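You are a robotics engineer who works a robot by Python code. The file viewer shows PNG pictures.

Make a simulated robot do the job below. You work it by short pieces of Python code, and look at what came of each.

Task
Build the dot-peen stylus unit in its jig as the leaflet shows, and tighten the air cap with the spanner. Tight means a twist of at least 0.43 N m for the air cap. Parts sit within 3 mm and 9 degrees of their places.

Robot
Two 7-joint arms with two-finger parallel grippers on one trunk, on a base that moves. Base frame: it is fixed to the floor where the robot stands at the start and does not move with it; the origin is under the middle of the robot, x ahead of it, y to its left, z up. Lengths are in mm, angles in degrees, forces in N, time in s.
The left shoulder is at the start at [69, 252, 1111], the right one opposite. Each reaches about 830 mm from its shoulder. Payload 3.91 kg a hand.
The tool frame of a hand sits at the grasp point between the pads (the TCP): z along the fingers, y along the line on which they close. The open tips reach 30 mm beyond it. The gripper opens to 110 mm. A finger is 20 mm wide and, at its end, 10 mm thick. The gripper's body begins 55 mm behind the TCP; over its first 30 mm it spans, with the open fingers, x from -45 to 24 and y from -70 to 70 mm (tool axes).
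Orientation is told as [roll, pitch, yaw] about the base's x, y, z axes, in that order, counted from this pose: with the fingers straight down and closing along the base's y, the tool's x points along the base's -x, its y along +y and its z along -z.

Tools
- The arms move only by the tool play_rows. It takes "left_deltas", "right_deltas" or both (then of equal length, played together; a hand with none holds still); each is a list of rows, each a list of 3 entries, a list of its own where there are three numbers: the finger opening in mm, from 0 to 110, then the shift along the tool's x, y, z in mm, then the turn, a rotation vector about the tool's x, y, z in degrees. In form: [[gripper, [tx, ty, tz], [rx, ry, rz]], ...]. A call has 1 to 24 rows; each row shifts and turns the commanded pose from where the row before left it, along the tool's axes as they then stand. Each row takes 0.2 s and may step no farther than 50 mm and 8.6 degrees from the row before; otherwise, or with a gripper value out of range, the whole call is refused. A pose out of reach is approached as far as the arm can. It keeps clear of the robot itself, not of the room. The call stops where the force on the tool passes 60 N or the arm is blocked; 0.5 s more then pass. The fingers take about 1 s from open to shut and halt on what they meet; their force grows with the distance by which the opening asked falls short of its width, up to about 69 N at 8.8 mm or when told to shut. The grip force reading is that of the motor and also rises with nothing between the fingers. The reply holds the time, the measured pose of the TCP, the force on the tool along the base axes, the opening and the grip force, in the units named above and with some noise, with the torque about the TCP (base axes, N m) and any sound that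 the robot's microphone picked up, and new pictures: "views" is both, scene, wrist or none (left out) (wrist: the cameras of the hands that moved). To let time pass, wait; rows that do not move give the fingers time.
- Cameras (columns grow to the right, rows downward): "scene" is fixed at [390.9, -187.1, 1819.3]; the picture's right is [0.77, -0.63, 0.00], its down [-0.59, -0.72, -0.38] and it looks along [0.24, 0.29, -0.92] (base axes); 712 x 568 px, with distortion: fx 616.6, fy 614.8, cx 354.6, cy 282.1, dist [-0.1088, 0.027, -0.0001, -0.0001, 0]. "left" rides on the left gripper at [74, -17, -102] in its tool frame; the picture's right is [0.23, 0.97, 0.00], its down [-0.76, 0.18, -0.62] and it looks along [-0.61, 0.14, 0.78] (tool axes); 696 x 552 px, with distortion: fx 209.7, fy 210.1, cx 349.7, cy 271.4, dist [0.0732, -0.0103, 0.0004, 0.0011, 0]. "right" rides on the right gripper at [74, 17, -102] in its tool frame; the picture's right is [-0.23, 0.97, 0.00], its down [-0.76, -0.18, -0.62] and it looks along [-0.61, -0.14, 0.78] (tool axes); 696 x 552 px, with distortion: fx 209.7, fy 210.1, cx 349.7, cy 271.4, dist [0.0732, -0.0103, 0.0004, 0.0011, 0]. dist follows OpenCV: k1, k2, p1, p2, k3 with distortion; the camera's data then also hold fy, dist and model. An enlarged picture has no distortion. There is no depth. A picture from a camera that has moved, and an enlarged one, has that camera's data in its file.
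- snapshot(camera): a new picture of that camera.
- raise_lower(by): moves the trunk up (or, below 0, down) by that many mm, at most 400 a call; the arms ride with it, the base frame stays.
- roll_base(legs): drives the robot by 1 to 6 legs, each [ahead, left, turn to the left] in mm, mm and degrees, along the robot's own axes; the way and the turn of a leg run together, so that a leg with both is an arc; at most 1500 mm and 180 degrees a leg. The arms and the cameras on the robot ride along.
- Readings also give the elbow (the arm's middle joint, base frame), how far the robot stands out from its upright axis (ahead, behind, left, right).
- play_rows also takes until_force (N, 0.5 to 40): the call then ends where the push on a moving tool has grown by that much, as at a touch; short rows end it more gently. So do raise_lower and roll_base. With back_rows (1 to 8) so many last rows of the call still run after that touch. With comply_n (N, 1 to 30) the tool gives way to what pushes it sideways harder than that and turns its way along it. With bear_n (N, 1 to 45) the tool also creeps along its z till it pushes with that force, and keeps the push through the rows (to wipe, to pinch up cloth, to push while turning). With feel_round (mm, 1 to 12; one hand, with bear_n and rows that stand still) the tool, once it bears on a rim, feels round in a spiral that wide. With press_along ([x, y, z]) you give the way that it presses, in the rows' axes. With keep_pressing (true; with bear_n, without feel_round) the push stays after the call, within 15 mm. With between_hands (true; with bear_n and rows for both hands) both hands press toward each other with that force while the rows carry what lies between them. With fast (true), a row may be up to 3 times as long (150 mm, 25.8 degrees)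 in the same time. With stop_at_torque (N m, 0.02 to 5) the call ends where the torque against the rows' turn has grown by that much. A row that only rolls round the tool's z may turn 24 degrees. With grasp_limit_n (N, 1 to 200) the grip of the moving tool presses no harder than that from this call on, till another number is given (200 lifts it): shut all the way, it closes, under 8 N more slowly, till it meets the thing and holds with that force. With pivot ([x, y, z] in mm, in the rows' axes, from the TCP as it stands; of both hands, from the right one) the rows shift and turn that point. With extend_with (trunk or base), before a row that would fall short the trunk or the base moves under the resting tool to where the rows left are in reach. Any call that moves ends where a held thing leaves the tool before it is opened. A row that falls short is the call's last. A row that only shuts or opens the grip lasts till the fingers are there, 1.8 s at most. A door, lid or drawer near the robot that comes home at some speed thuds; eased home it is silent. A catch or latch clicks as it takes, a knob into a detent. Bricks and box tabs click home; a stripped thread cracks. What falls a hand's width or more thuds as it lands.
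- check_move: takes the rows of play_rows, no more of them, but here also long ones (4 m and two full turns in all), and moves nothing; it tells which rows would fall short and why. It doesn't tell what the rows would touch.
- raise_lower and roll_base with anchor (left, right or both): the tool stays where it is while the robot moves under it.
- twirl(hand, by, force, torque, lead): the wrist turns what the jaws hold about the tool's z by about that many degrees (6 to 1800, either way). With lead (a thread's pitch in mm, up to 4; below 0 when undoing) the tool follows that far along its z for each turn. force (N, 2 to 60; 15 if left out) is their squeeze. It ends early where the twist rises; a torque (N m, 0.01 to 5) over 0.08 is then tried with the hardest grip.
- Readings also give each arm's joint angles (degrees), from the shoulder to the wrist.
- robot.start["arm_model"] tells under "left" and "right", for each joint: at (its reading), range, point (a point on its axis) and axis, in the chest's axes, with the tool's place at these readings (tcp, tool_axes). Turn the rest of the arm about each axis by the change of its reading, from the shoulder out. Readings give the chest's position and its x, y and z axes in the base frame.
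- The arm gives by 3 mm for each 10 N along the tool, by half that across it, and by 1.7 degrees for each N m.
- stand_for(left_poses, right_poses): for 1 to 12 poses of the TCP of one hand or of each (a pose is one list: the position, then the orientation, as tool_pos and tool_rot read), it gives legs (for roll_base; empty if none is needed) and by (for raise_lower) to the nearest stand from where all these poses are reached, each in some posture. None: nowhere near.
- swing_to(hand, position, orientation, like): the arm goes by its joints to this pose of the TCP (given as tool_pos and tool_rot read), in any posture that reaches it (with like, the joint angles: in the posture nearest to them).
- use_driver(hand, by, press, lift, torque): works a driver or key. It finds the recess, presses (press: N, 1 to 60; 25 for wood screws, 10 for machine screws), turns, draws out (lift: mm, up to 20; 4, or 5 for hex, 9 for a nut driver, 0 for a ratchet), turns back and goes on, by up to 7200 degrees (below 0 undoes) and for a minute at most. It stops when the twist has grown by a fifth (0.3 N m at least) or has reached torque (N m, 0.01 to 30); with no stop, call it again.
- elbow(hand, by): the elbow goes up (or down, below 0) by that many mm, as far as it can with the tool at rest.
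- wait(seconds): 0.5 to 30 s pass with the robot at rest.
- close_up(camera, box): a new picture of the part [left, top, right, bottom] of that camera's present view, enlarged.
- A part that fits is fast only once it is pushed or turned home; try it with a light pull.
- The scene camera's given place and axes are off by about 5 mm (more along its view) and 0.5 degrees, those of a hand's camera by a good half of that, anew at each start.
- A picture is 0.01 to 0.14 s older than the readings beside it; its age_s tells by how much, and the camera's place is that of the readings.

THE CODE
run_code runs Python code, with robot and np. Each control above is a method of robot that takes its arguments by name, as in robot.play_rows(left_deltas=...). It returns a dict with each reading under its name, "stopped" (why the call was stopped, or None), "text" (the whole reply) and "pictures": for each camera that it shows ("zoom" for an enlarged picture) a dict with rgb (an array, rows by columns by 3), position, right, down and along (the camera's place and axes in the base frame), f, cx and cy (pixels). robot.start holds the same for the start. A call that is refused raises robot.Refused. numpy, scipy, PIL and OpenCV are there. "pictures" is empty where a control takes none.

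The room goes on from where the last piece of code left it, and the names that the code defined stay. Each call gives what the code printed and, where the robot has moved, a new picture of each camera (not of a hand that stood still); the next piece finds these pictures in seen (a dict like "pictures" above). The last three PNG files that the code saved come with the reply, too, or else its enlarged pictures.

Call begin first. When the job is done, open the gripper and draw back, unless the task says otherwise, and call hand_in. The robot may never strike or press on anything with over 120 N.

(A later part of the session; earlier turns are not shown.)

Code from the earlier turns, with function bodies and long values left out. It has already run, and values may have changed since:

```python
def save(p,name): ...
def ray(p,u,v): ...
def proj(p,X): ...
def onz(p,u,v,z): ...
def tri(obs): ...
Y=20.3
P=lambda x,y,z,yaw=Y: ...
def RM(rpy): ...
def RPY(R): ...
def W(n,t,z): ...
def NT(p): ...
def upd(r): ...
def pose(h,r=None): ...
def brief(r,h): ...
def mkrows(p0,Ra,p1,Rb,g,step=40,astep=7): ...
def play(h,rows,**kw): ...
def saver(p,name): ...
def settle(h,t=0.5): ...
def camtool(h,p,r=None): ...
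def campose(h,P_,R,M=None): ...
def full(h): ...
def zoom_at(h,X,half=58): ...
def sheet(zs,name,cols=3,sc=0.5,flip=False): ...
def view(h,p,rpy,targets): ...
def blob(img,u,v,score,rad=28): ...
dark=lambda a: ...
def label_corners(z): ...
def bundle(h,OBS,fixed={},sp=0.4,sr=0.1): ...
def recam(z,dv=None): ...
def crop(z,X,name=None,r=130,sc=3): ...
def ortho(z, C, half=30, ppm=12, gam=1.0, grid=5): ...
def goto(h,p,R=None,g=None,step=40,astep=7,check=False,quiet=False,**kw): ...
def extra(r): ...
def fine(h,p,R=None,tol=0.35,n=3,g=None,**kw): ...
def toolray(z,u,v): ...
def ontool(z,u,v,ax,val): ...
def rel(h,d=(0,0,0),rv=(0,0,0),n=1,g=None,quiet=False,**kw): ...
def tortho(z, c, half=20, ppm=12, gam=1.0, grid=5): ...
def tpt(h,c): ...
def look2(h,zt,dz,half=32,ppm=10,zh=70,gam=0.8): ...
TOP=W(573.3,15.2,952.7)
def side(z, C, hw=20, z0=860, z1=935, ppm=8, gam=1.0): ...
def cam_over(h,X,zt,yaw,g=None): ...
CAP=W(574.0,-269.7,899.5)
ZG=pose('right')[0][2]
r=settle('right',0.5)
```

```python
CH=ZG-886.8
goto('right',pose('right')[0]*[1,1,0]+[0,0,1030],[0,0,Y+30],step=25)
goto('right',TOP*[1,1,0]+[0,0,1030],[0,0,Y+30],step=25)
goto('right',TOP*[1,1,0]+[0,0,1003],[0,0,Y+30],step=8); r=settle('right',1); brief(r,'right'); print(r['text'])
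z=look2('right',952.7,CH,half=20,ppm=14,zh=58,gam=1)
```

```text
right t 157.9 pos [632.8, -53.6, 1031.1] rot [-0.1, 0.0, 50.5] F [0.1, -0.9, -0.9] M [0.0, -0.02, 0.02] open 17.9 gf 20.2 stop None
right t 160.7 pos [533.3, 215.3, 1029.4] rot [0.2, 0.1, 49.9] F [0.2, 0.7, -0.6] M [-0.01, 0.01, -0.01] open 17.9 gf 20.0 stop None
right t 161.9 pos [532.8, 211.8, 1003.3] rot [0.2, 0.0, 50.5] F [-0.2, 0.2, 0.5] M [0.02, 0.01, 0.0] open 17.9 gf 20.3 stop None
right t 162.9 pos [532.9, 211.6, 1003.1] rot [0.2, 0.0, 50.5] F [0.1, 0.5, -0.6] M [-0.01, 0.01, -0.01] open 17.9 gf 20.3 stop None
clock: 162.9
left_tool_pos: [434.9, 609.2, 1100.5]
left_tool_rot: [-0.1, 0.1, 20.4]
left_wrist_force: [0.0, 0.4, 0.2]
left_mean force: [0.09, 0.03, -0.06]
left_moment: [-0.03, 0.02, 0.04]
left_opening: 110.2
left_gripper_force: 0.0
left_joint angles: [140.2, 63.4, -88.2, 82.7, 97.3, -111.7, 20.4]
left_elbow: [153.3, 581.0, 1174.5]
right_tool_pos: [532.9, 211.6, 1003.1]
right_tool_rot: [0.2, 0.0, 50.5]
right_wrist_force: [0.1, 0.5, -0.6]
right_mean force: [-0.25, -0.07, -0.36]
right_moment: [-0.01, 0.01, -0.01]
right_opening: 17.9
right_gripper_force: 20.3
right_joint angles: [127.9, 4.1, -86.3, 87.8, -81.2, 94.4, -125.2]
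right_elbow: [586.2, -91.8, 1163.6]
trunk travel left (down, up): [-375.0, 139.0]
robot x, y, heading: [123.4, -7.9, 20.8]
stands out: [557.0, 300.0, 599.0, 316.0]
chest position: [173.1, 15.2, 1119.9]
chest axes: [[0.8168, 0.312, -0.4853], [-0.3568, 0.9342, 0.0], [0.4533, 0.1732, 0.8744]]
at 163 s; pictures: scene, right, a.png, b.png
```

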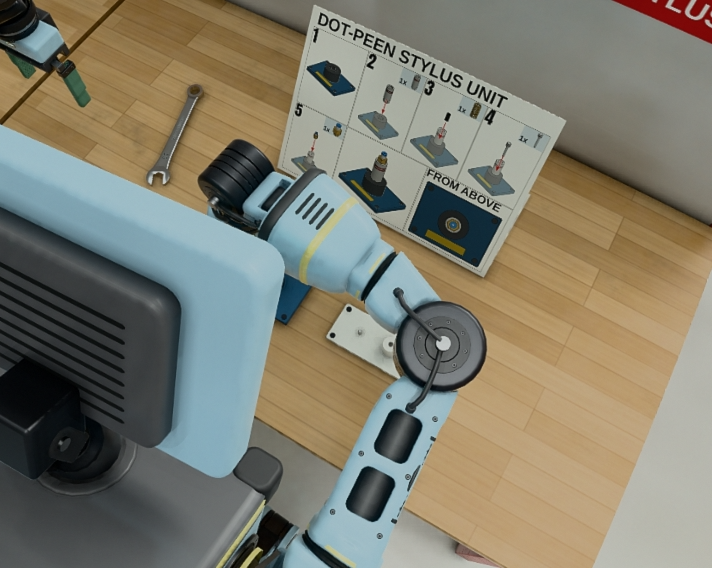

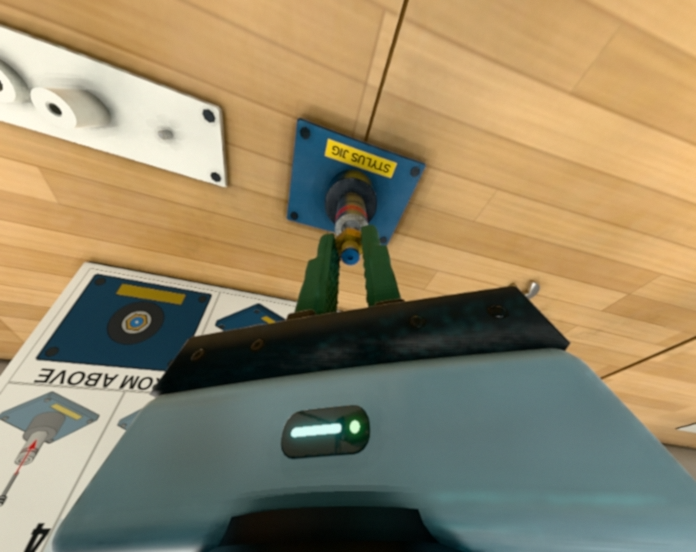

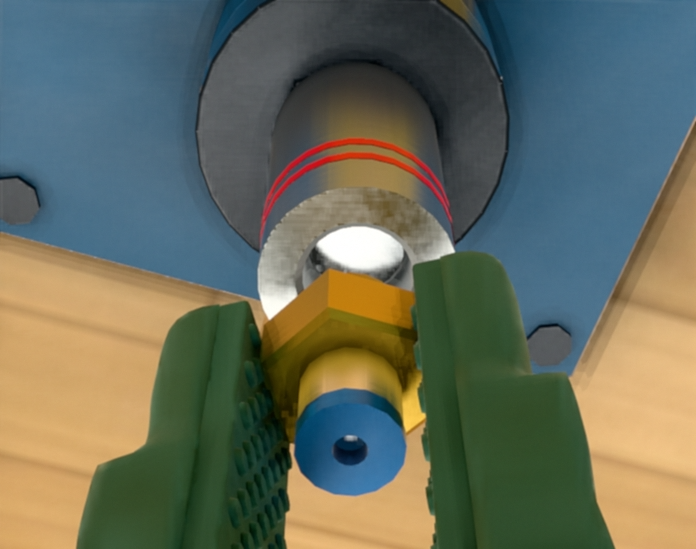

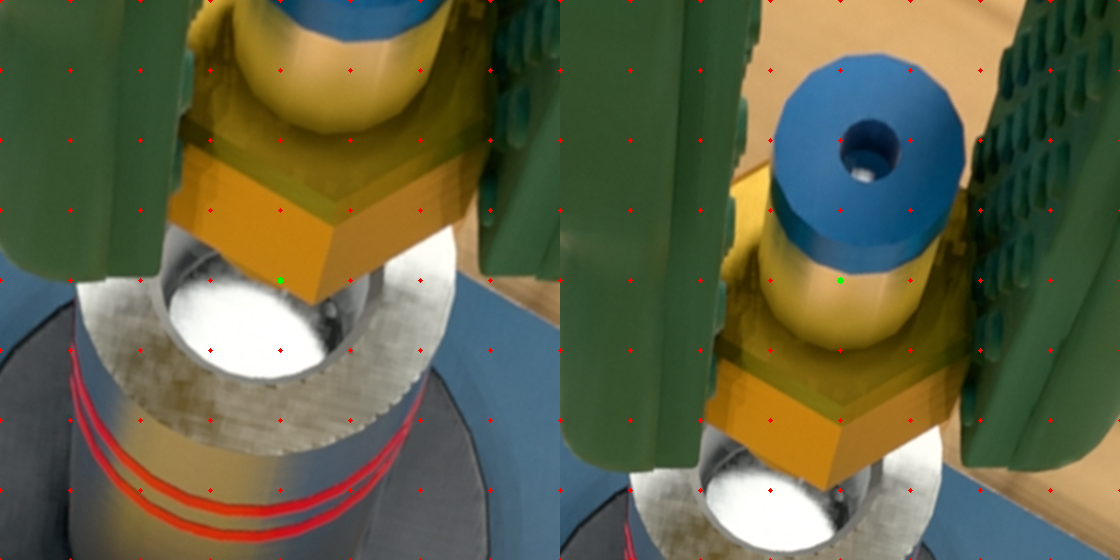

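```python
rel('right',(-0.3,1.1,5),n=4,until_force=4); r=settle('right',0.7); brief(r,'right')
z=look2('right',952.7,CH,half=20,ppm=14,zh=58,gam=1)
```

```text
right t 163.9 pos [532.1, 212.8, 997.0] rot [0.2, 0.0, 50.5] F [-0.8, -0.1, -0.1] M [0.01, 0.0, 0.02] open 17.9 gf 20.3 stop None
right t 164.6 pos [532.0, 212.9, 997.1] rot [0.2, 0.0, 50.5] F [0.3, -0.4, -1.3] M [-0.01, 0.02, -0.02] open 17.9 gf 20.6 stop None
at 165 s; pictures: scene, right, a.png, b.png
```

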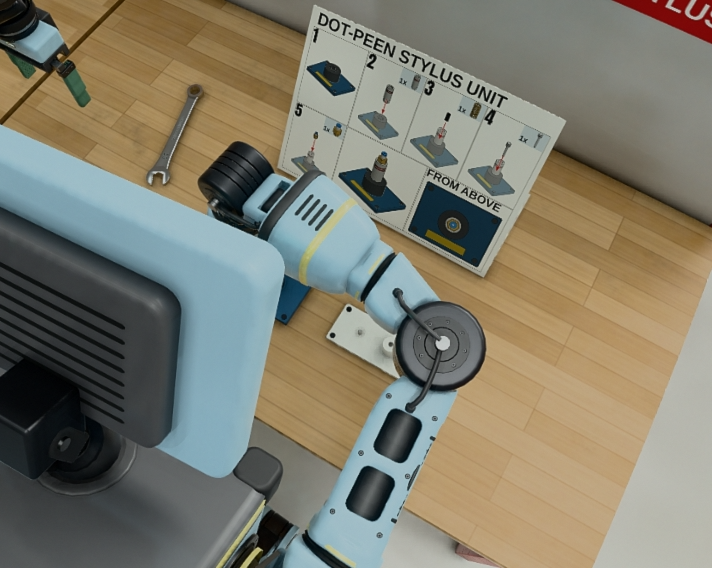

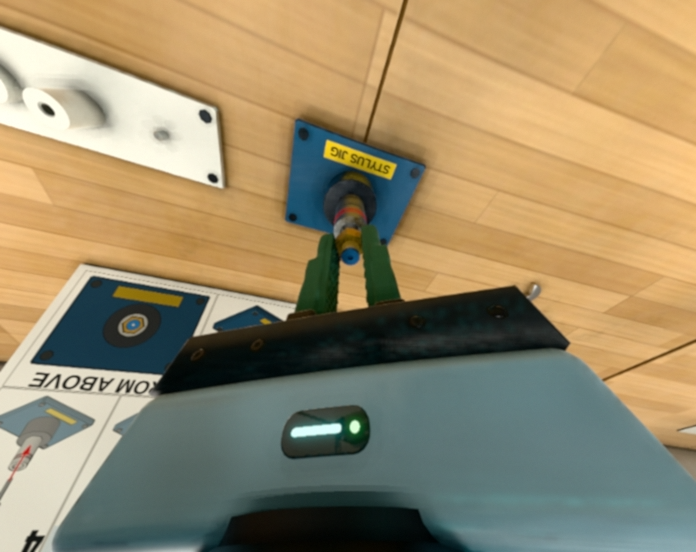

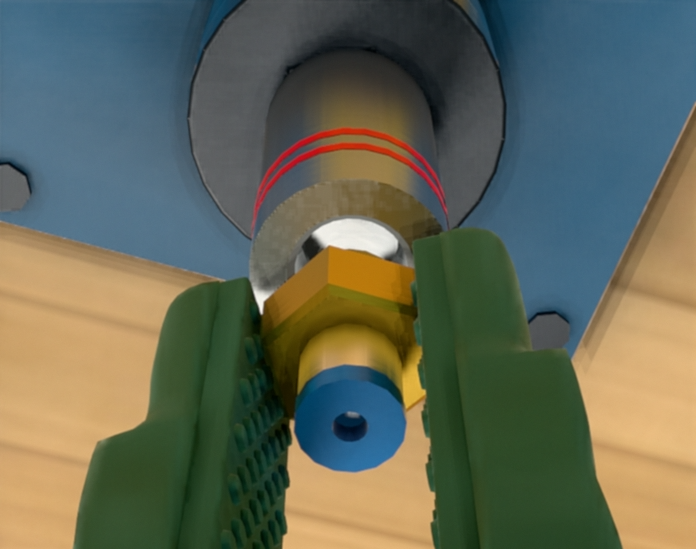

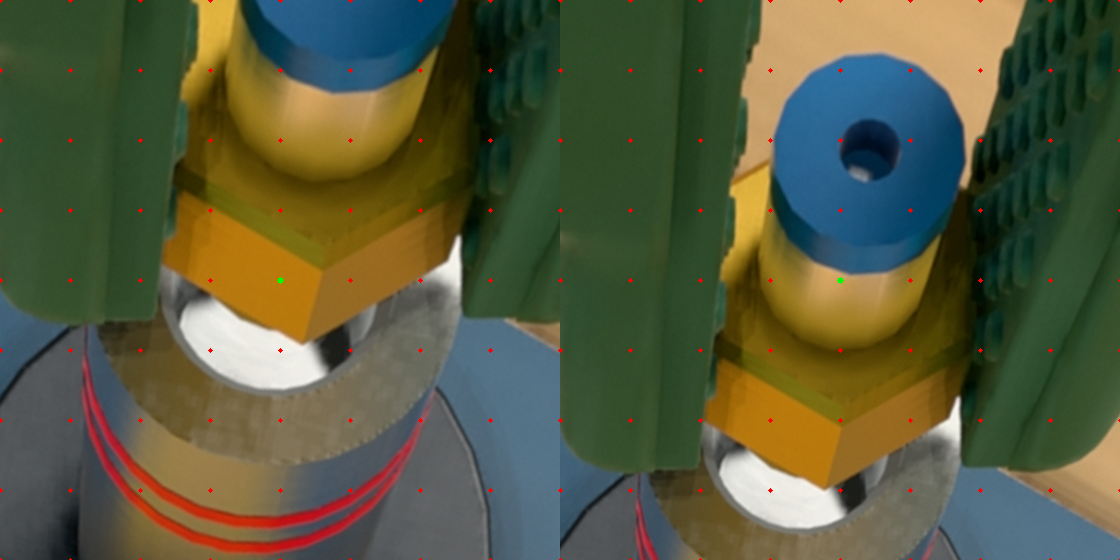

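```python
rel('right',(0.3,0.35,0.5))
r=rel('right',(0,0,12),n=16,until_force=4); r=settle('right',0.7); brief(r,'right'); print(r['right_mean force'])
z=look2('right',952.7,CH,half=20,ppm=14,zh=58,gam=1)
```

```text
right t 165.0 pos [532.5, 212.0, 997.4] rot [0.2, 0.0, 50.5] F [0.2, 0.0, -0.9] M [0.0, 0.0, 0.02] open 17.9 gf 19.8 stop None
STOPPED stopped in row 13 (right hand): the force on the tool changed by as much as was asked; the commanded pose now lies on the row's line, as far along as the tool got
right t 168.1 pos [533.8, 212.2, 989.5] rot [0.1, 0.0, 50.5] F [0.5, -0.7, 0.4] M [0.02, -0.05, -0.01] open 17.9 gf 20.4 stop stopped in row 13 (right hand): the force on the tool changed by as much as was asked; the commanded pose now lies on the row's line, as far along as the tool got
  >> stopped in row 13 (right hand): the force on the tool changed by as much as was asked; the commanded pose now lies on the row's line, as far along as the tool got
right t 168.8 pos [533.8, 212.2, 989.5] rot [0.2, 0.0, 50.5] F [-0.1, 0.2, 1.0] M [-0.03, -0.02, 0.02] open 17.9 gf 20.2 stop None
[0.49, -0.13, 0.24]
at 169 s; pictures: scene, right, a.png, b.png
```

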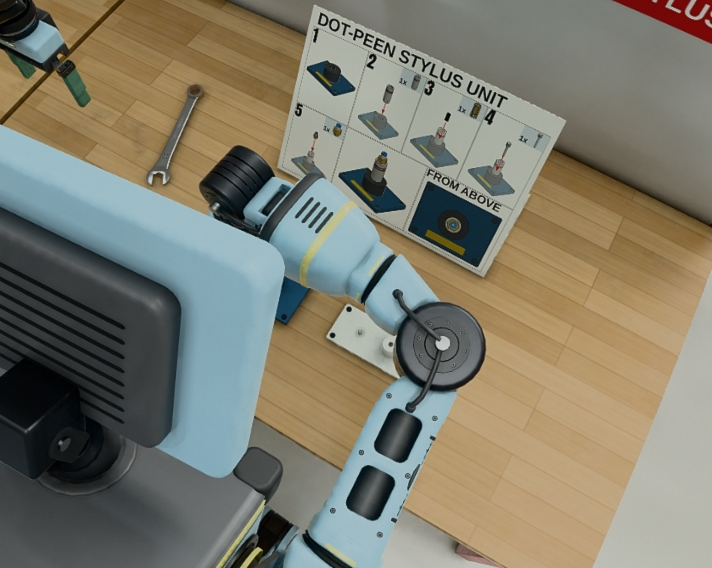

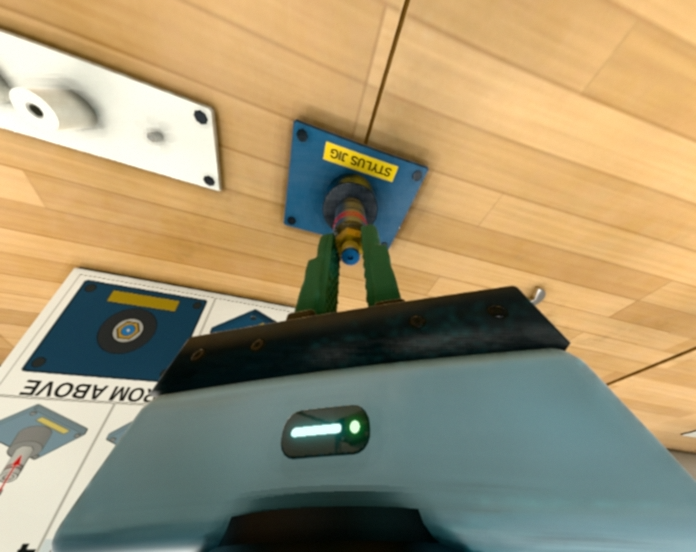

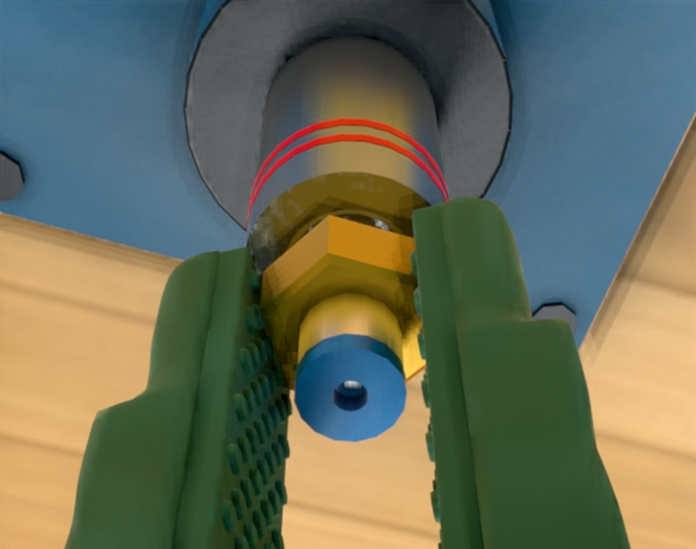

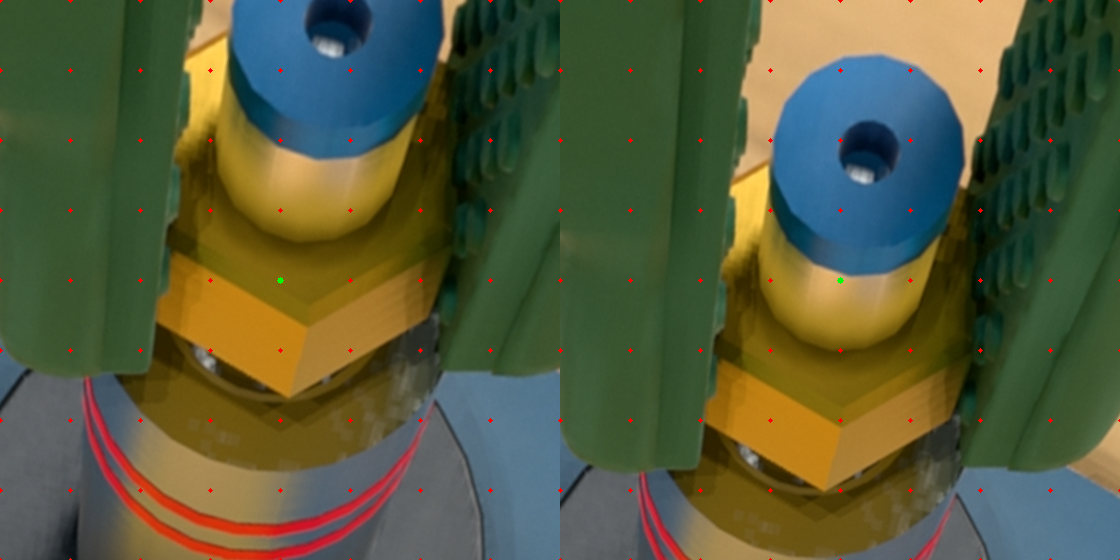

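```python
def screw(deg,n,tq=0.12,bear=4):
    r=rel('right',(0,0,0),(0,0,deg),n=n,bear_n=bear,stop_at_torque=tq,pivot=[-0.4,-0.1,33]); 
    r=settle('right',0.6); brief(r,'right'); print('   mean',r['right_mean force'],r['right_joint angles']); return r
r=screw(90,12)
if not r['stopped']: z=look2('right',952.7,CH,half=20,ppm=14,zh=58,gam=1)
```

```text
right t 171.8 pos [532.5, 214.9, 990.5] rot [0.1, 0.2, -39.8] F [-0.6, 1.3, 2.5] M [0.08, 0.01, 0.0] open 17.9 gf 20.5 stop None
right t 172.4 pos [532.6, 214.9, 990.5] rot [0.1, 0.2, -39.9] F [0.3, 2.1, 2.2] M [0.15, -0.01, 0.0] open 17.9 gf 20.2 stop None
   mean [0.57, 1.34, 3.26] [129.1, 3.8, -89.9, 87.8, -79.9, 91.1, -35.2]
at 172 s; pictures: scene, right, a.png, b.png
```

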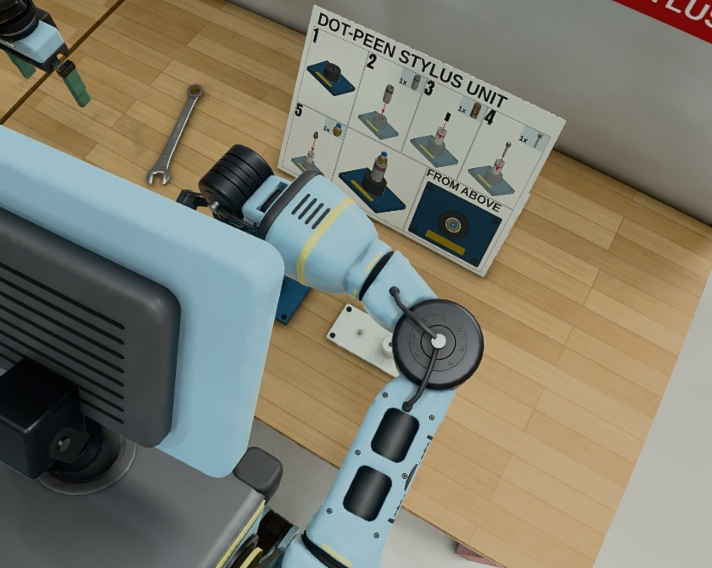

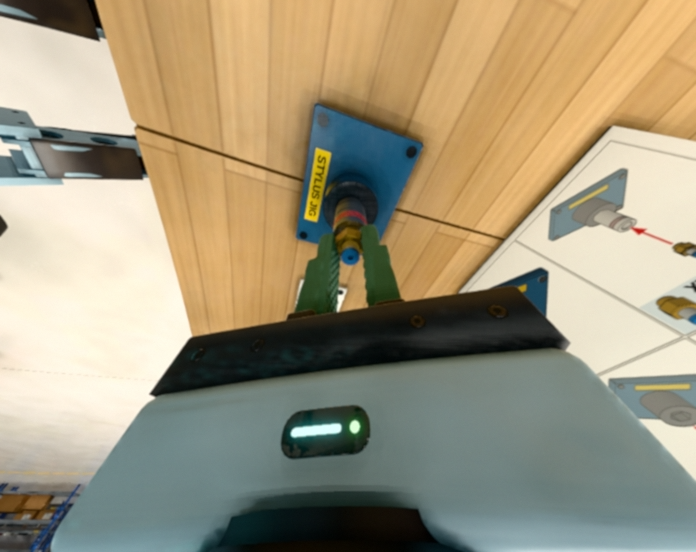

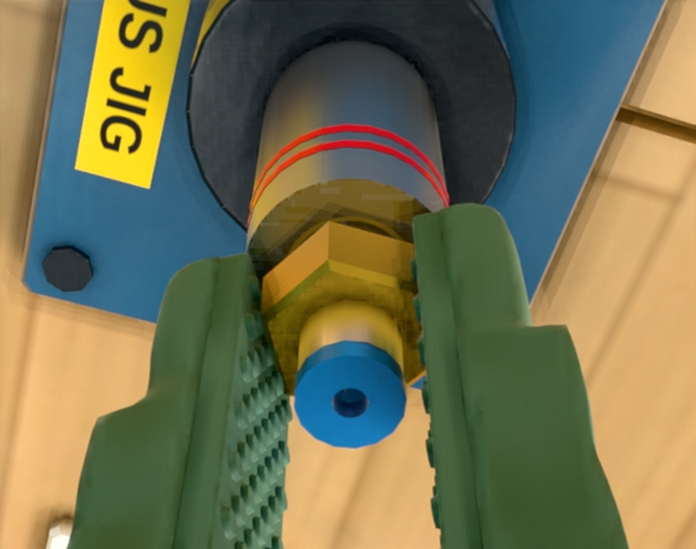

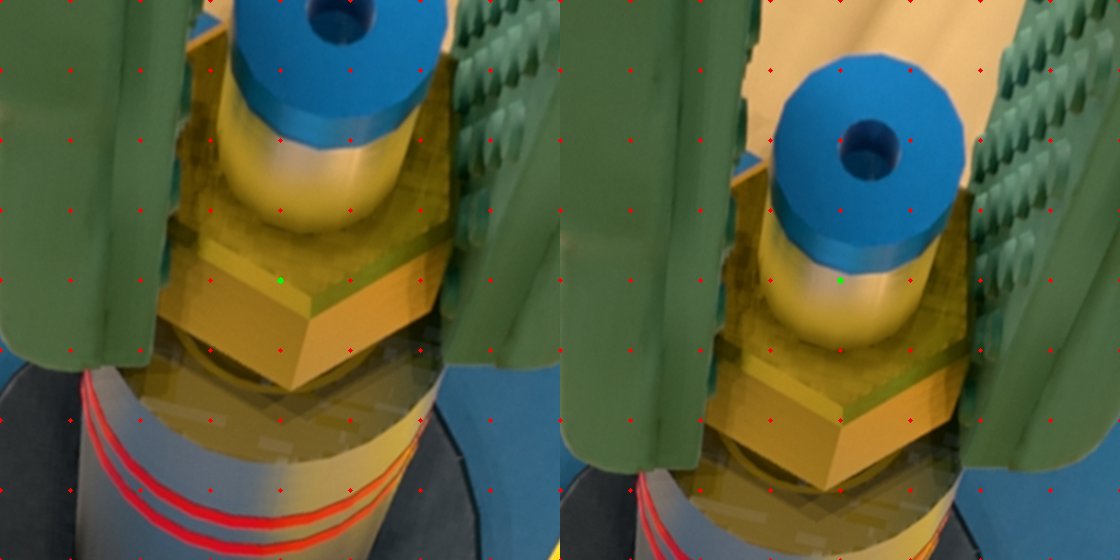

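```python
print(robot.check_move(right_deltas=[[0,[0,0,0],[0,0,7.5]]]*24)['text'])
r=screw(90,12)
za=look2('right',952.7,CH,half=20,ppm=14,zh=58,gam=1)
if abs(r['right_moment'][2])<0.08: r=screw(90,12)
zb=look2('right',952.7,CH,half=20,ppm=14,zh=58,gam=1)
sheet([tortho(q,(5,0,33.2),half=14,ppm=20,gam=0.7) for q in (z,za,zb)],'b.png',sc=1,cols=3)
```

```text
every row is in reach
right t 175.3 pos [534.3, 214.9, 989.8] rot [-0.2, -0.1, -129.7] F [0.9, 2.1, 2.6] M [0.1, -0.05, 0.04] open 17.9 gf 20.3 stop None
right t 175.9 pos [534.2, 214.7, 989.8] rot [-0.2, 0.0, -129.7] F [1.2, 2.1, 3.0] M [0.12, -0.1, -0.03] open 17.9 gf 19.7 stop None
   mean [1.75, 1.87, 3.07] [132.3, 3.9, -93.7, 87.9, -76.5, 87.6, 53.9]
right t 178.7 pos [532.8, 212.7, 989.4] rot [-0.3, 0.0, 140.3] F [0.5, 2.1, 4.0] M [0.16, -0.05, 0.02] open 17.9 gf 20.1 stop None
right t 179.4 pos [532.8, 212.7, 989.4] rot [-0.3, 0.0, 140.3] F [1.4, 1.1, 3.5] M [0.13, -0.02, 0.01] open 17.9 gf 20.3 stop None
   mean [0.63, 1.79, 2.69] [137.3, 3.4, -99.6, 88.3, -71.5, 82.4, 142.9]
at 179 s; pictures: scene, right, a.png, b.png
```

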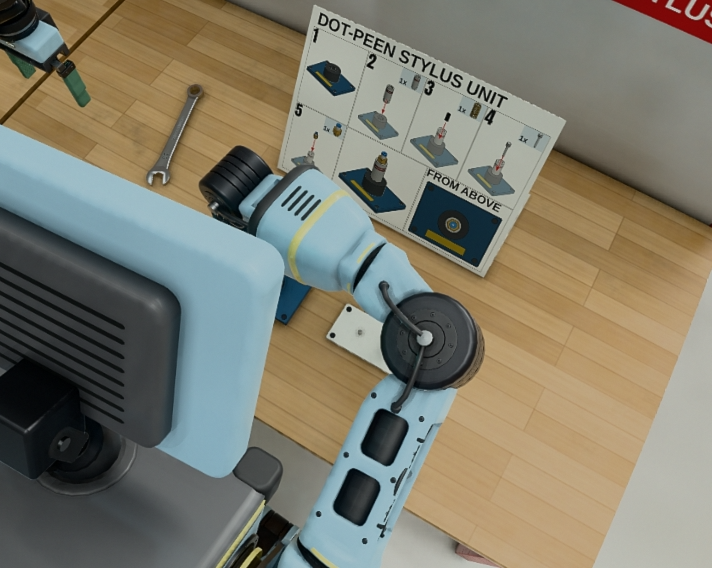

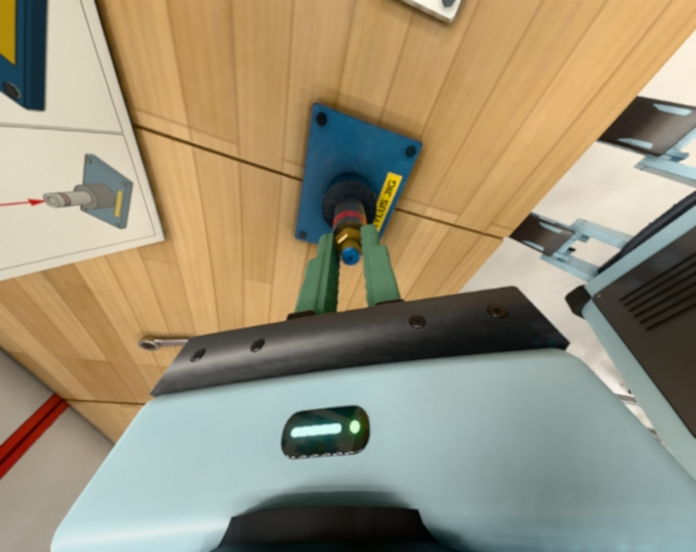

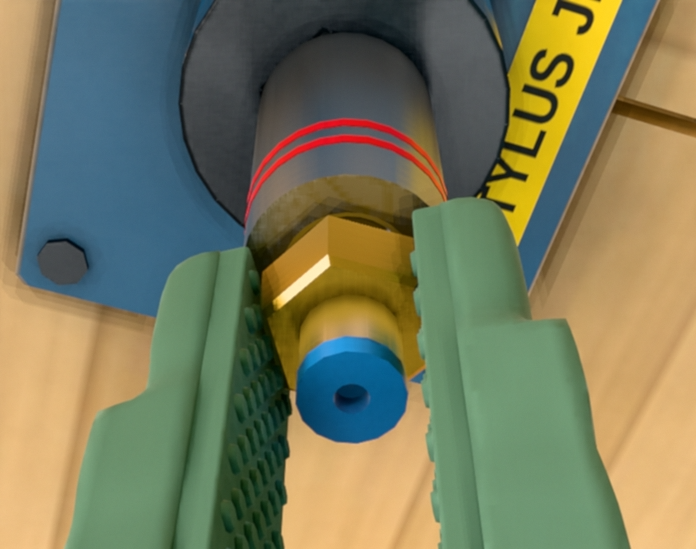

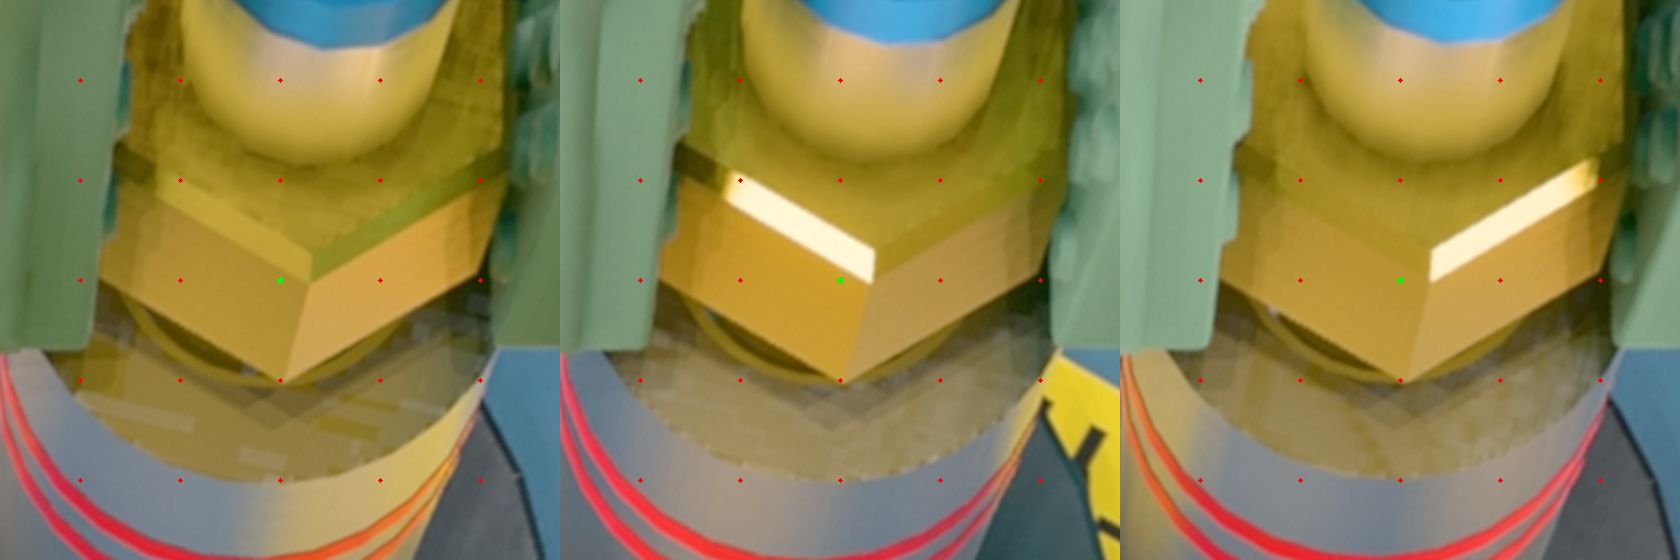

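```python
TOT=270
def regrip(back=240,lift=0.9):
    rel('right',(0,0,-lift),g=30,quiet=True)
    r=rel('right',(0,0,0),(0,0,-back),n=int(np.ceil(back/20)),quiet=True)
    r=rel('right',g=0,grasp_limit_n=25,quiet=True); r=settle('right',0.5); brief(r,'right'); return r
def gapview():
    q=zoom_at('right',tpt('right',(0,0,30)),half=58); return q
regrip(); z1=gapview()
r=screw(240,20); z2=gapview(); save(z2,'a.png')
sheet([tortho(q,(5,0,33.2),half=14,ppm=20,gam=0.7) for q in (z1,z2)],'b.png',sc=1,cols=2)
```

```text
right t 184.9 pos [531.6, 212.4, 989.3] rot [-0.2, -0.1, 20.7] F [-0.4, -0.4, 0.4] M [-0.04, 0.07, 0.0] open 18.2 gf 20.8 stop None
right t 189.4 pos [534.1, 211.8, 987.0] rot [-0.1, -0.1, 140.3] F [0.6, 1.6, 3.3] M [0.2, -0.03, 0.02] open 18.0 gf 21.0 stop None
right t 190.0 pos [534.1, 211.9, 987.0] rot [-0.1, -0.1, 140.3] F [1.5, 1.1, 4.1] M [0.12, 0.0, 0.01] open 18.0 gf 20.5 stop None
   mean [1.05, 1.43, 3.73] [132.6, 4.0, -94.2, 88.1, -76.3, 87.1, 143.9]
at 190 s; pictures: scene, a.png, b.png
```

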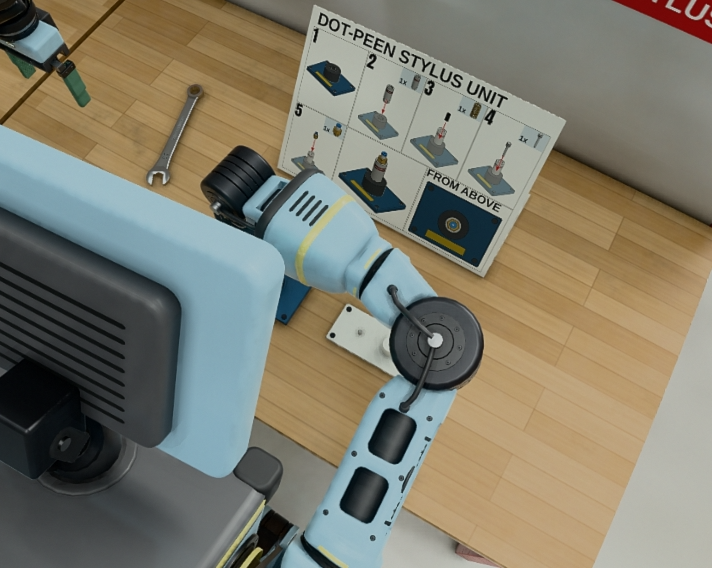

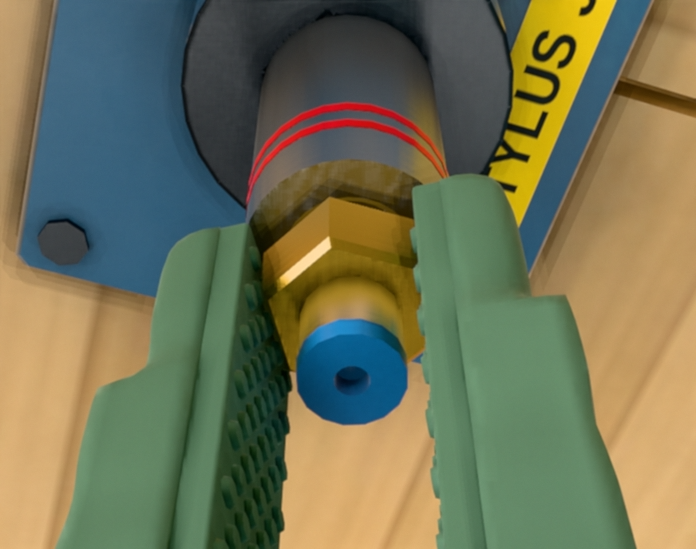

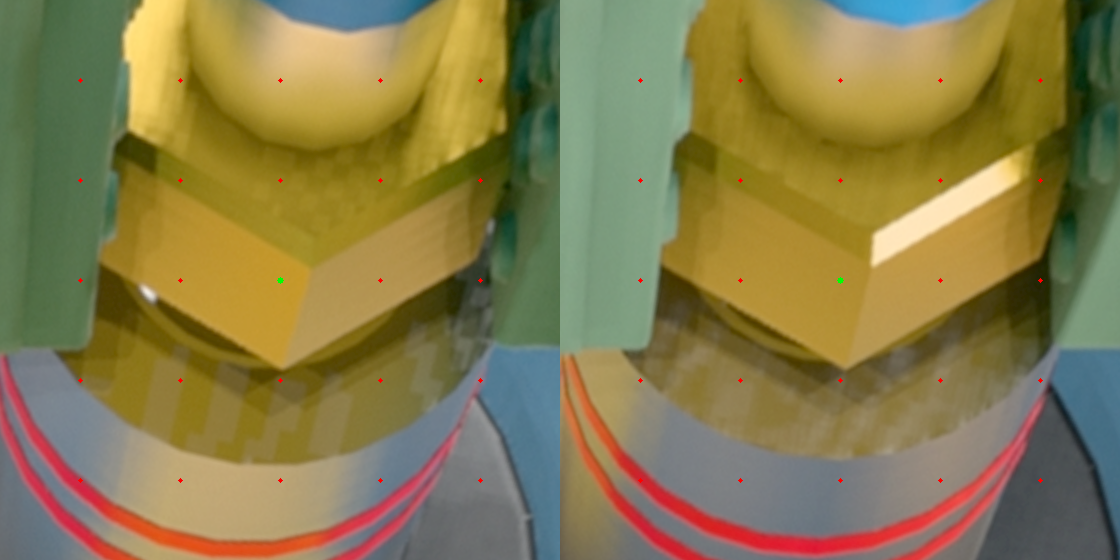

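```python
TOT=510
def screw(deg,n,tq=0.12,bear=4):
    r=rel('right',(0,0,0),(0,0,deg),n=n,bear_n=bear,stop_at_torque=tq,pivot=[-0.4,-0.1,33]); st=r['stopped']
    r=settle('right',0.6); brief(r,'right'); print('   mean',r['right_mean force'],r['right_joint angles']); return st
zz=[]
for lift in (1.8,1.4):
    regrip(240,lift); st=screw(240,20); zz.append(gapview())
    if st: break
save(zz[-1],'a.png')
sheet([tortho(q,(5,0,33.2),half=14,ppm=20,gam=0.7) for q in zz],'b.png',sc=1,cols=2)
```

```text
right t 195.5 pos [533.4, 211.7, 987.2] rot [-0.4, 0.1, 20.7] F [0.1, 0.0, -1.0] M [0.03, -0.02, 0.0] open 18.2 gf 21.1 stop None
right t 199.9 pos [533.1, 212.8, 985.0] rot [0.0, 0.0, 140.4] F [-0.1, 2.2, 3.8] M [0.18, 0.06, 0.0] open 18.2 gf 20.3 stop None
right t 200.5 pos [533.1, 212.6, 985.0] rot [-0.1, 0.0, 140.4] F [-0.4, 1.8, 3.6] M [0.14, 0.05, 0.04] open 18.2 gf 20.0 stop None
   mean [-0.25, 2.09, 3.57] [128.4, 4.0, -89.6, 88.1, -80.8, 91.3, 144.7]
right t 206.1 pos [534.1, 212.1, 984.5] rot [-0.2, 0.1, 20.7] F [-0.1, 0.2, 1.2] M [0.0, 0.0, 0.01] open 18.5 gf 20.7 stop None
right t 210.6 pos [535.2, 212.1, 984.4] rot [0.2, -0.3, 140.2] F [-2.8, 2.2, 4.7] M [0.13, 0.14, 0.02] open 18.3 gf 20.6 stop None
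right t 211.2 pos [535.1, 212.1, 984.4] rot [0.2, -0.2, 140.3] F [-2.6, 2.1, 3.5] M [0.11, 0.13, 0.02] open 18.3 gf 20.2 stop None
   mean [-2.19, 1.98, 2.99] [124.3, 3.9, -85.3, 87.9, -84.6, 95.1, 145.1]
at 211 s; pictures: scene, right, a.png, b.png
```

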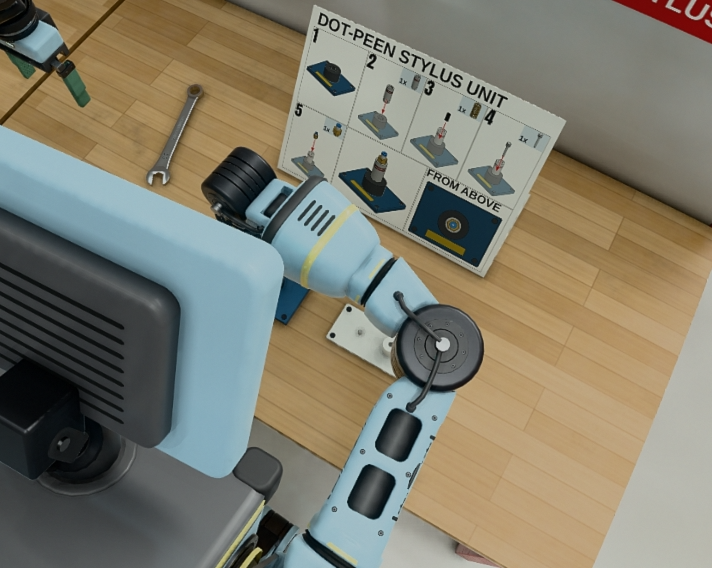

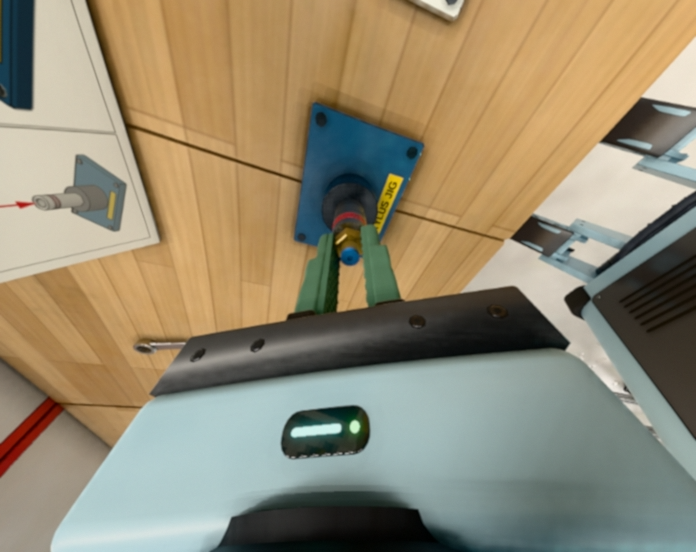

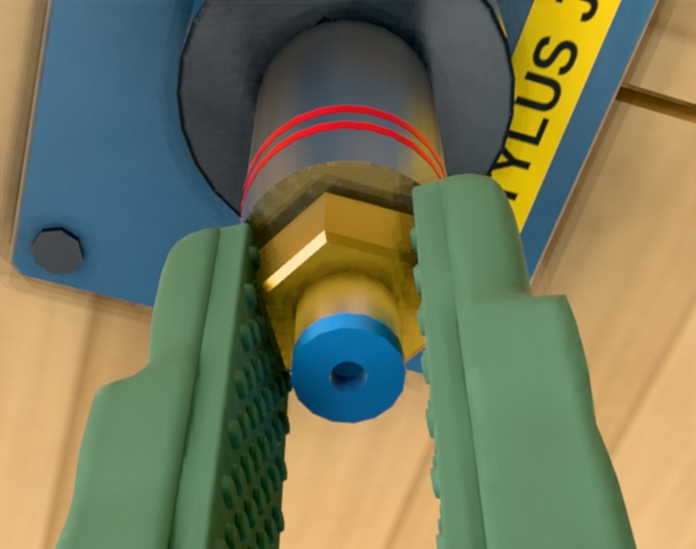

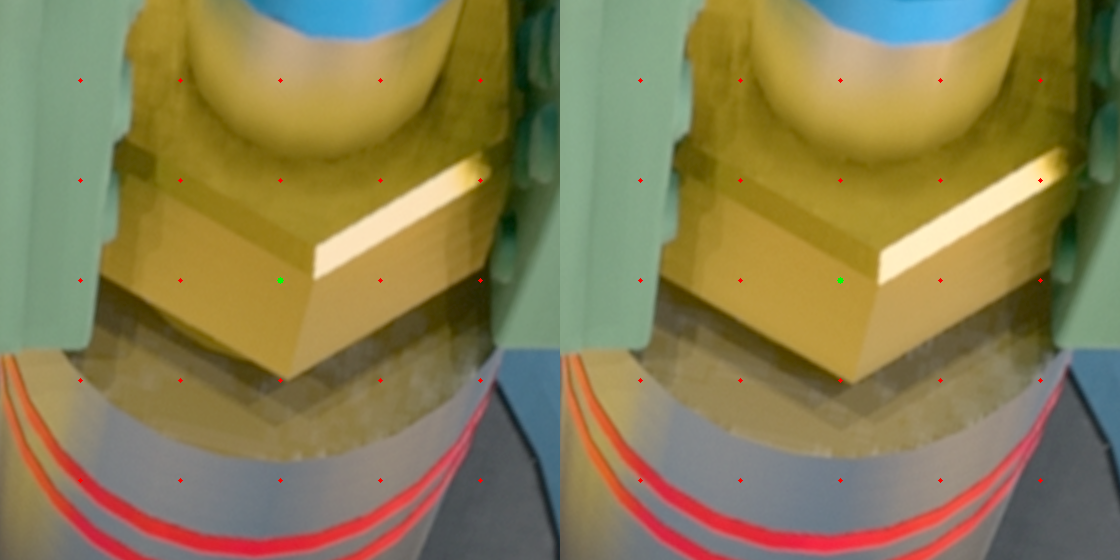

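```python
zz=[]
for lift in (3.0,1.8):
    regrip(240,lift); st=screw(240,24); zz.append(gapview())
    if st: break
save(zz[-1],'a.png')
sheet([tortho(q,(5,0,33.2),half=14,ppm=20,gam=0.7) for q in zz],'b.png',sc=1,cols=2)
```

```text
right t 217.1 pos [534.2, 211.3, 985.0] rot [-0.1, -0.1, 20.6] F [-0.8, 0.7, -0.1] M [0.07, 0.1, -0.03] open 18.2 gf 20.7 stop None
right t 222.3 pos [533.4, 212.0, 984.4] rot [-0.1, -0.4, 140.3] F [-2.8, 3.3, 4.8] M [0.12, 0.17, 0.04] open 18.1 gf 20.4 stop None
right t 222.9 pos [533.4, 212.0, 984.4] rot [0.0, -0.3, 140.3] F [-2.7, 3.2, 4.0] M [0.16, 0.14, 0.0] open 18.1 gf 20.0 stop None
   mean [-2.91, 2.48, 4.28] [121.8, 4.0, -82.4, 88.4, -87.3, 97.6, 145.4]
right t 228.4 pos [536.0, 212.1, 984.2] rot [-0.2, 0.2, 20.6] F [0.1, 0.5, 0.4] M [0.01, 0.02, 0.03] open 18.0 gf 20.9 stop None
STOPPED stopped in row 21 (right hand): the torque grew by the amount asked; the commanded pose is now the measured one
right t 233.0 pos [533.7, 211.9, 982.4] rot [-0.4, -0.6, -169.8] F [-0.2, 1.1, -0.4] M [0.04, 0.01, -0.08] open 17.9 gf 20.8 stop stopped in row 21 (right hand): the torque grew by the amount asked; the commanded pose is now the measured one
  >> stopped in row 21 (right hand): the torque grew by the amount asked; the commanded pose is now the measured one
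right t 233.6 pos [533.7, 211.9, 982.4] rot [-0.4, -0.6, -169.8] F [-0.8, 0.7, 0.5] M [0.03, 0.02, -0.04] open 17.9 gf 20.1 stop None
   mean [-0.55, 0.76, -0.04] [119.9, 3.8, -80.3, 88.2, -88.8, 99.3, 95.3]
at 234 s; pictures: scene, right, a.png, b.png
```

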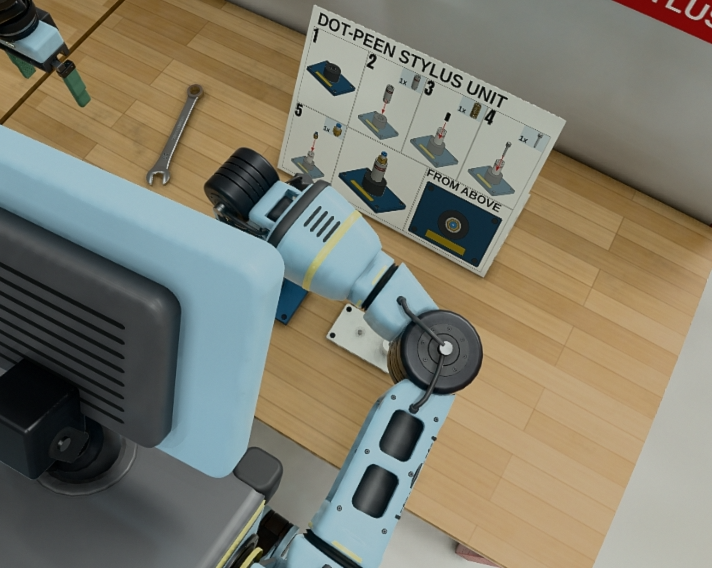

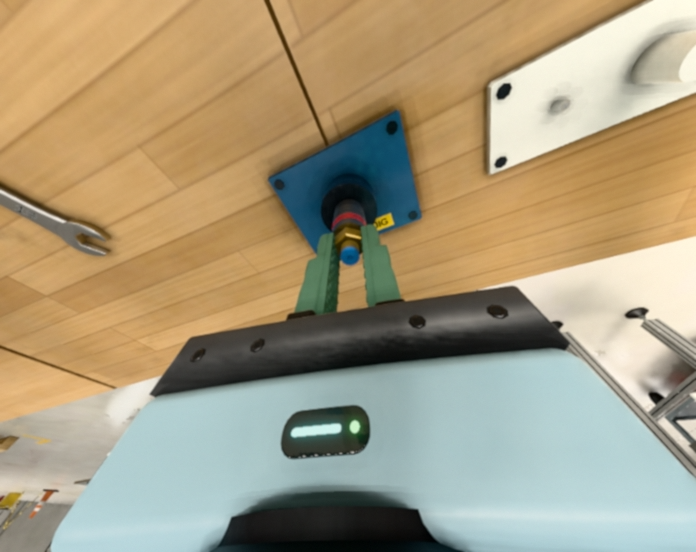

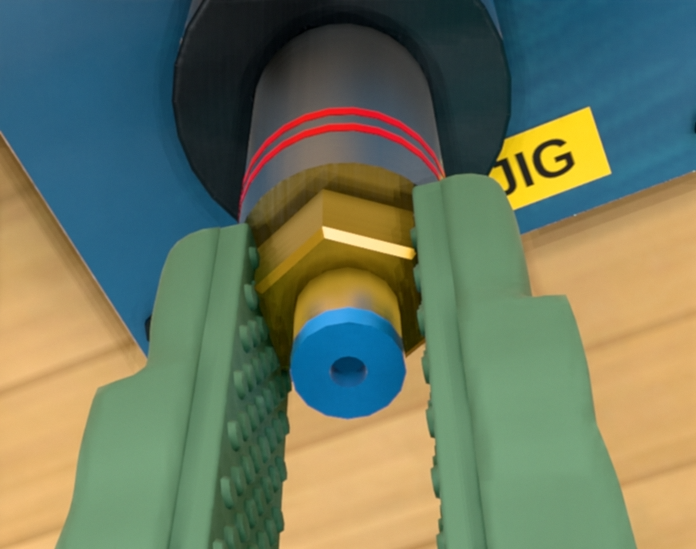

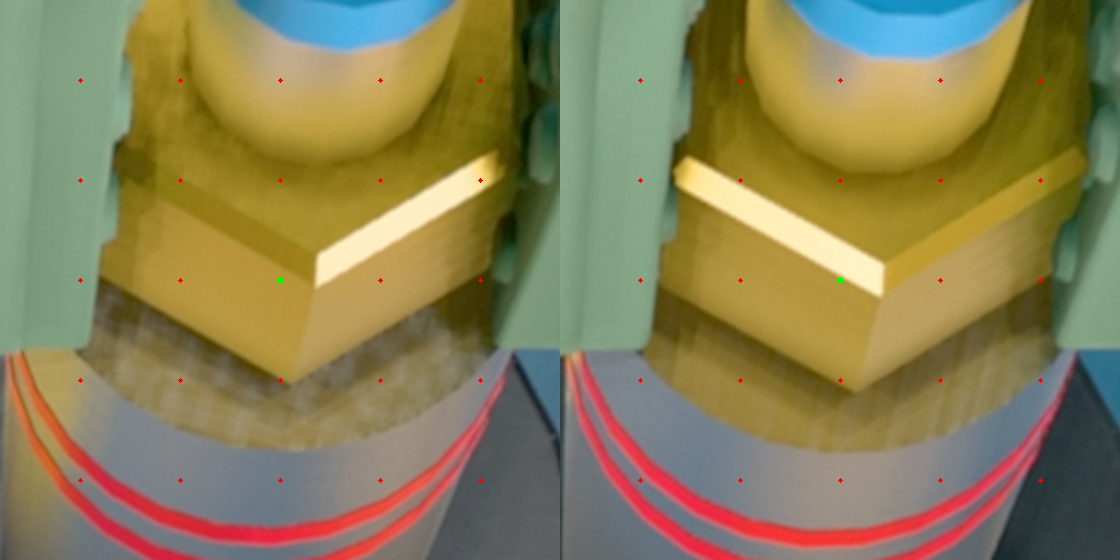

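```python
rel('right',(0,0,-1),g=32,quiet=True)
rel('right',(0,0,-5),n=2,quiet=True)
rel('right',(0,0,0),(0,0,-180),n=10); r=settle('right',0.8); brief(r,'right')
z=look2('right',952.7+22.8,pose('right')[0][2]-952.7,half=20,ppm=14,zh=58,gam=1)
```

```text
right t 237.7 pos [535.0, 212.3, 988.8] rot [0.4, 0.9, 10.5] F [-0.5, -0.4, -0.6] M [0.01, 0.0, 0.01] open 32.1 gf 0.1 stop None
right t 238.5 pos [535.3, 212.5, 988.8] rot [0.4, 0.7, 10.2] F [0.2, 0.1, 0.5] M [0.0, 0.02, -0.02] open 32.1 gf 0.1 stop None
at 238 s; pictures: scene, right, a.png, b.png
```

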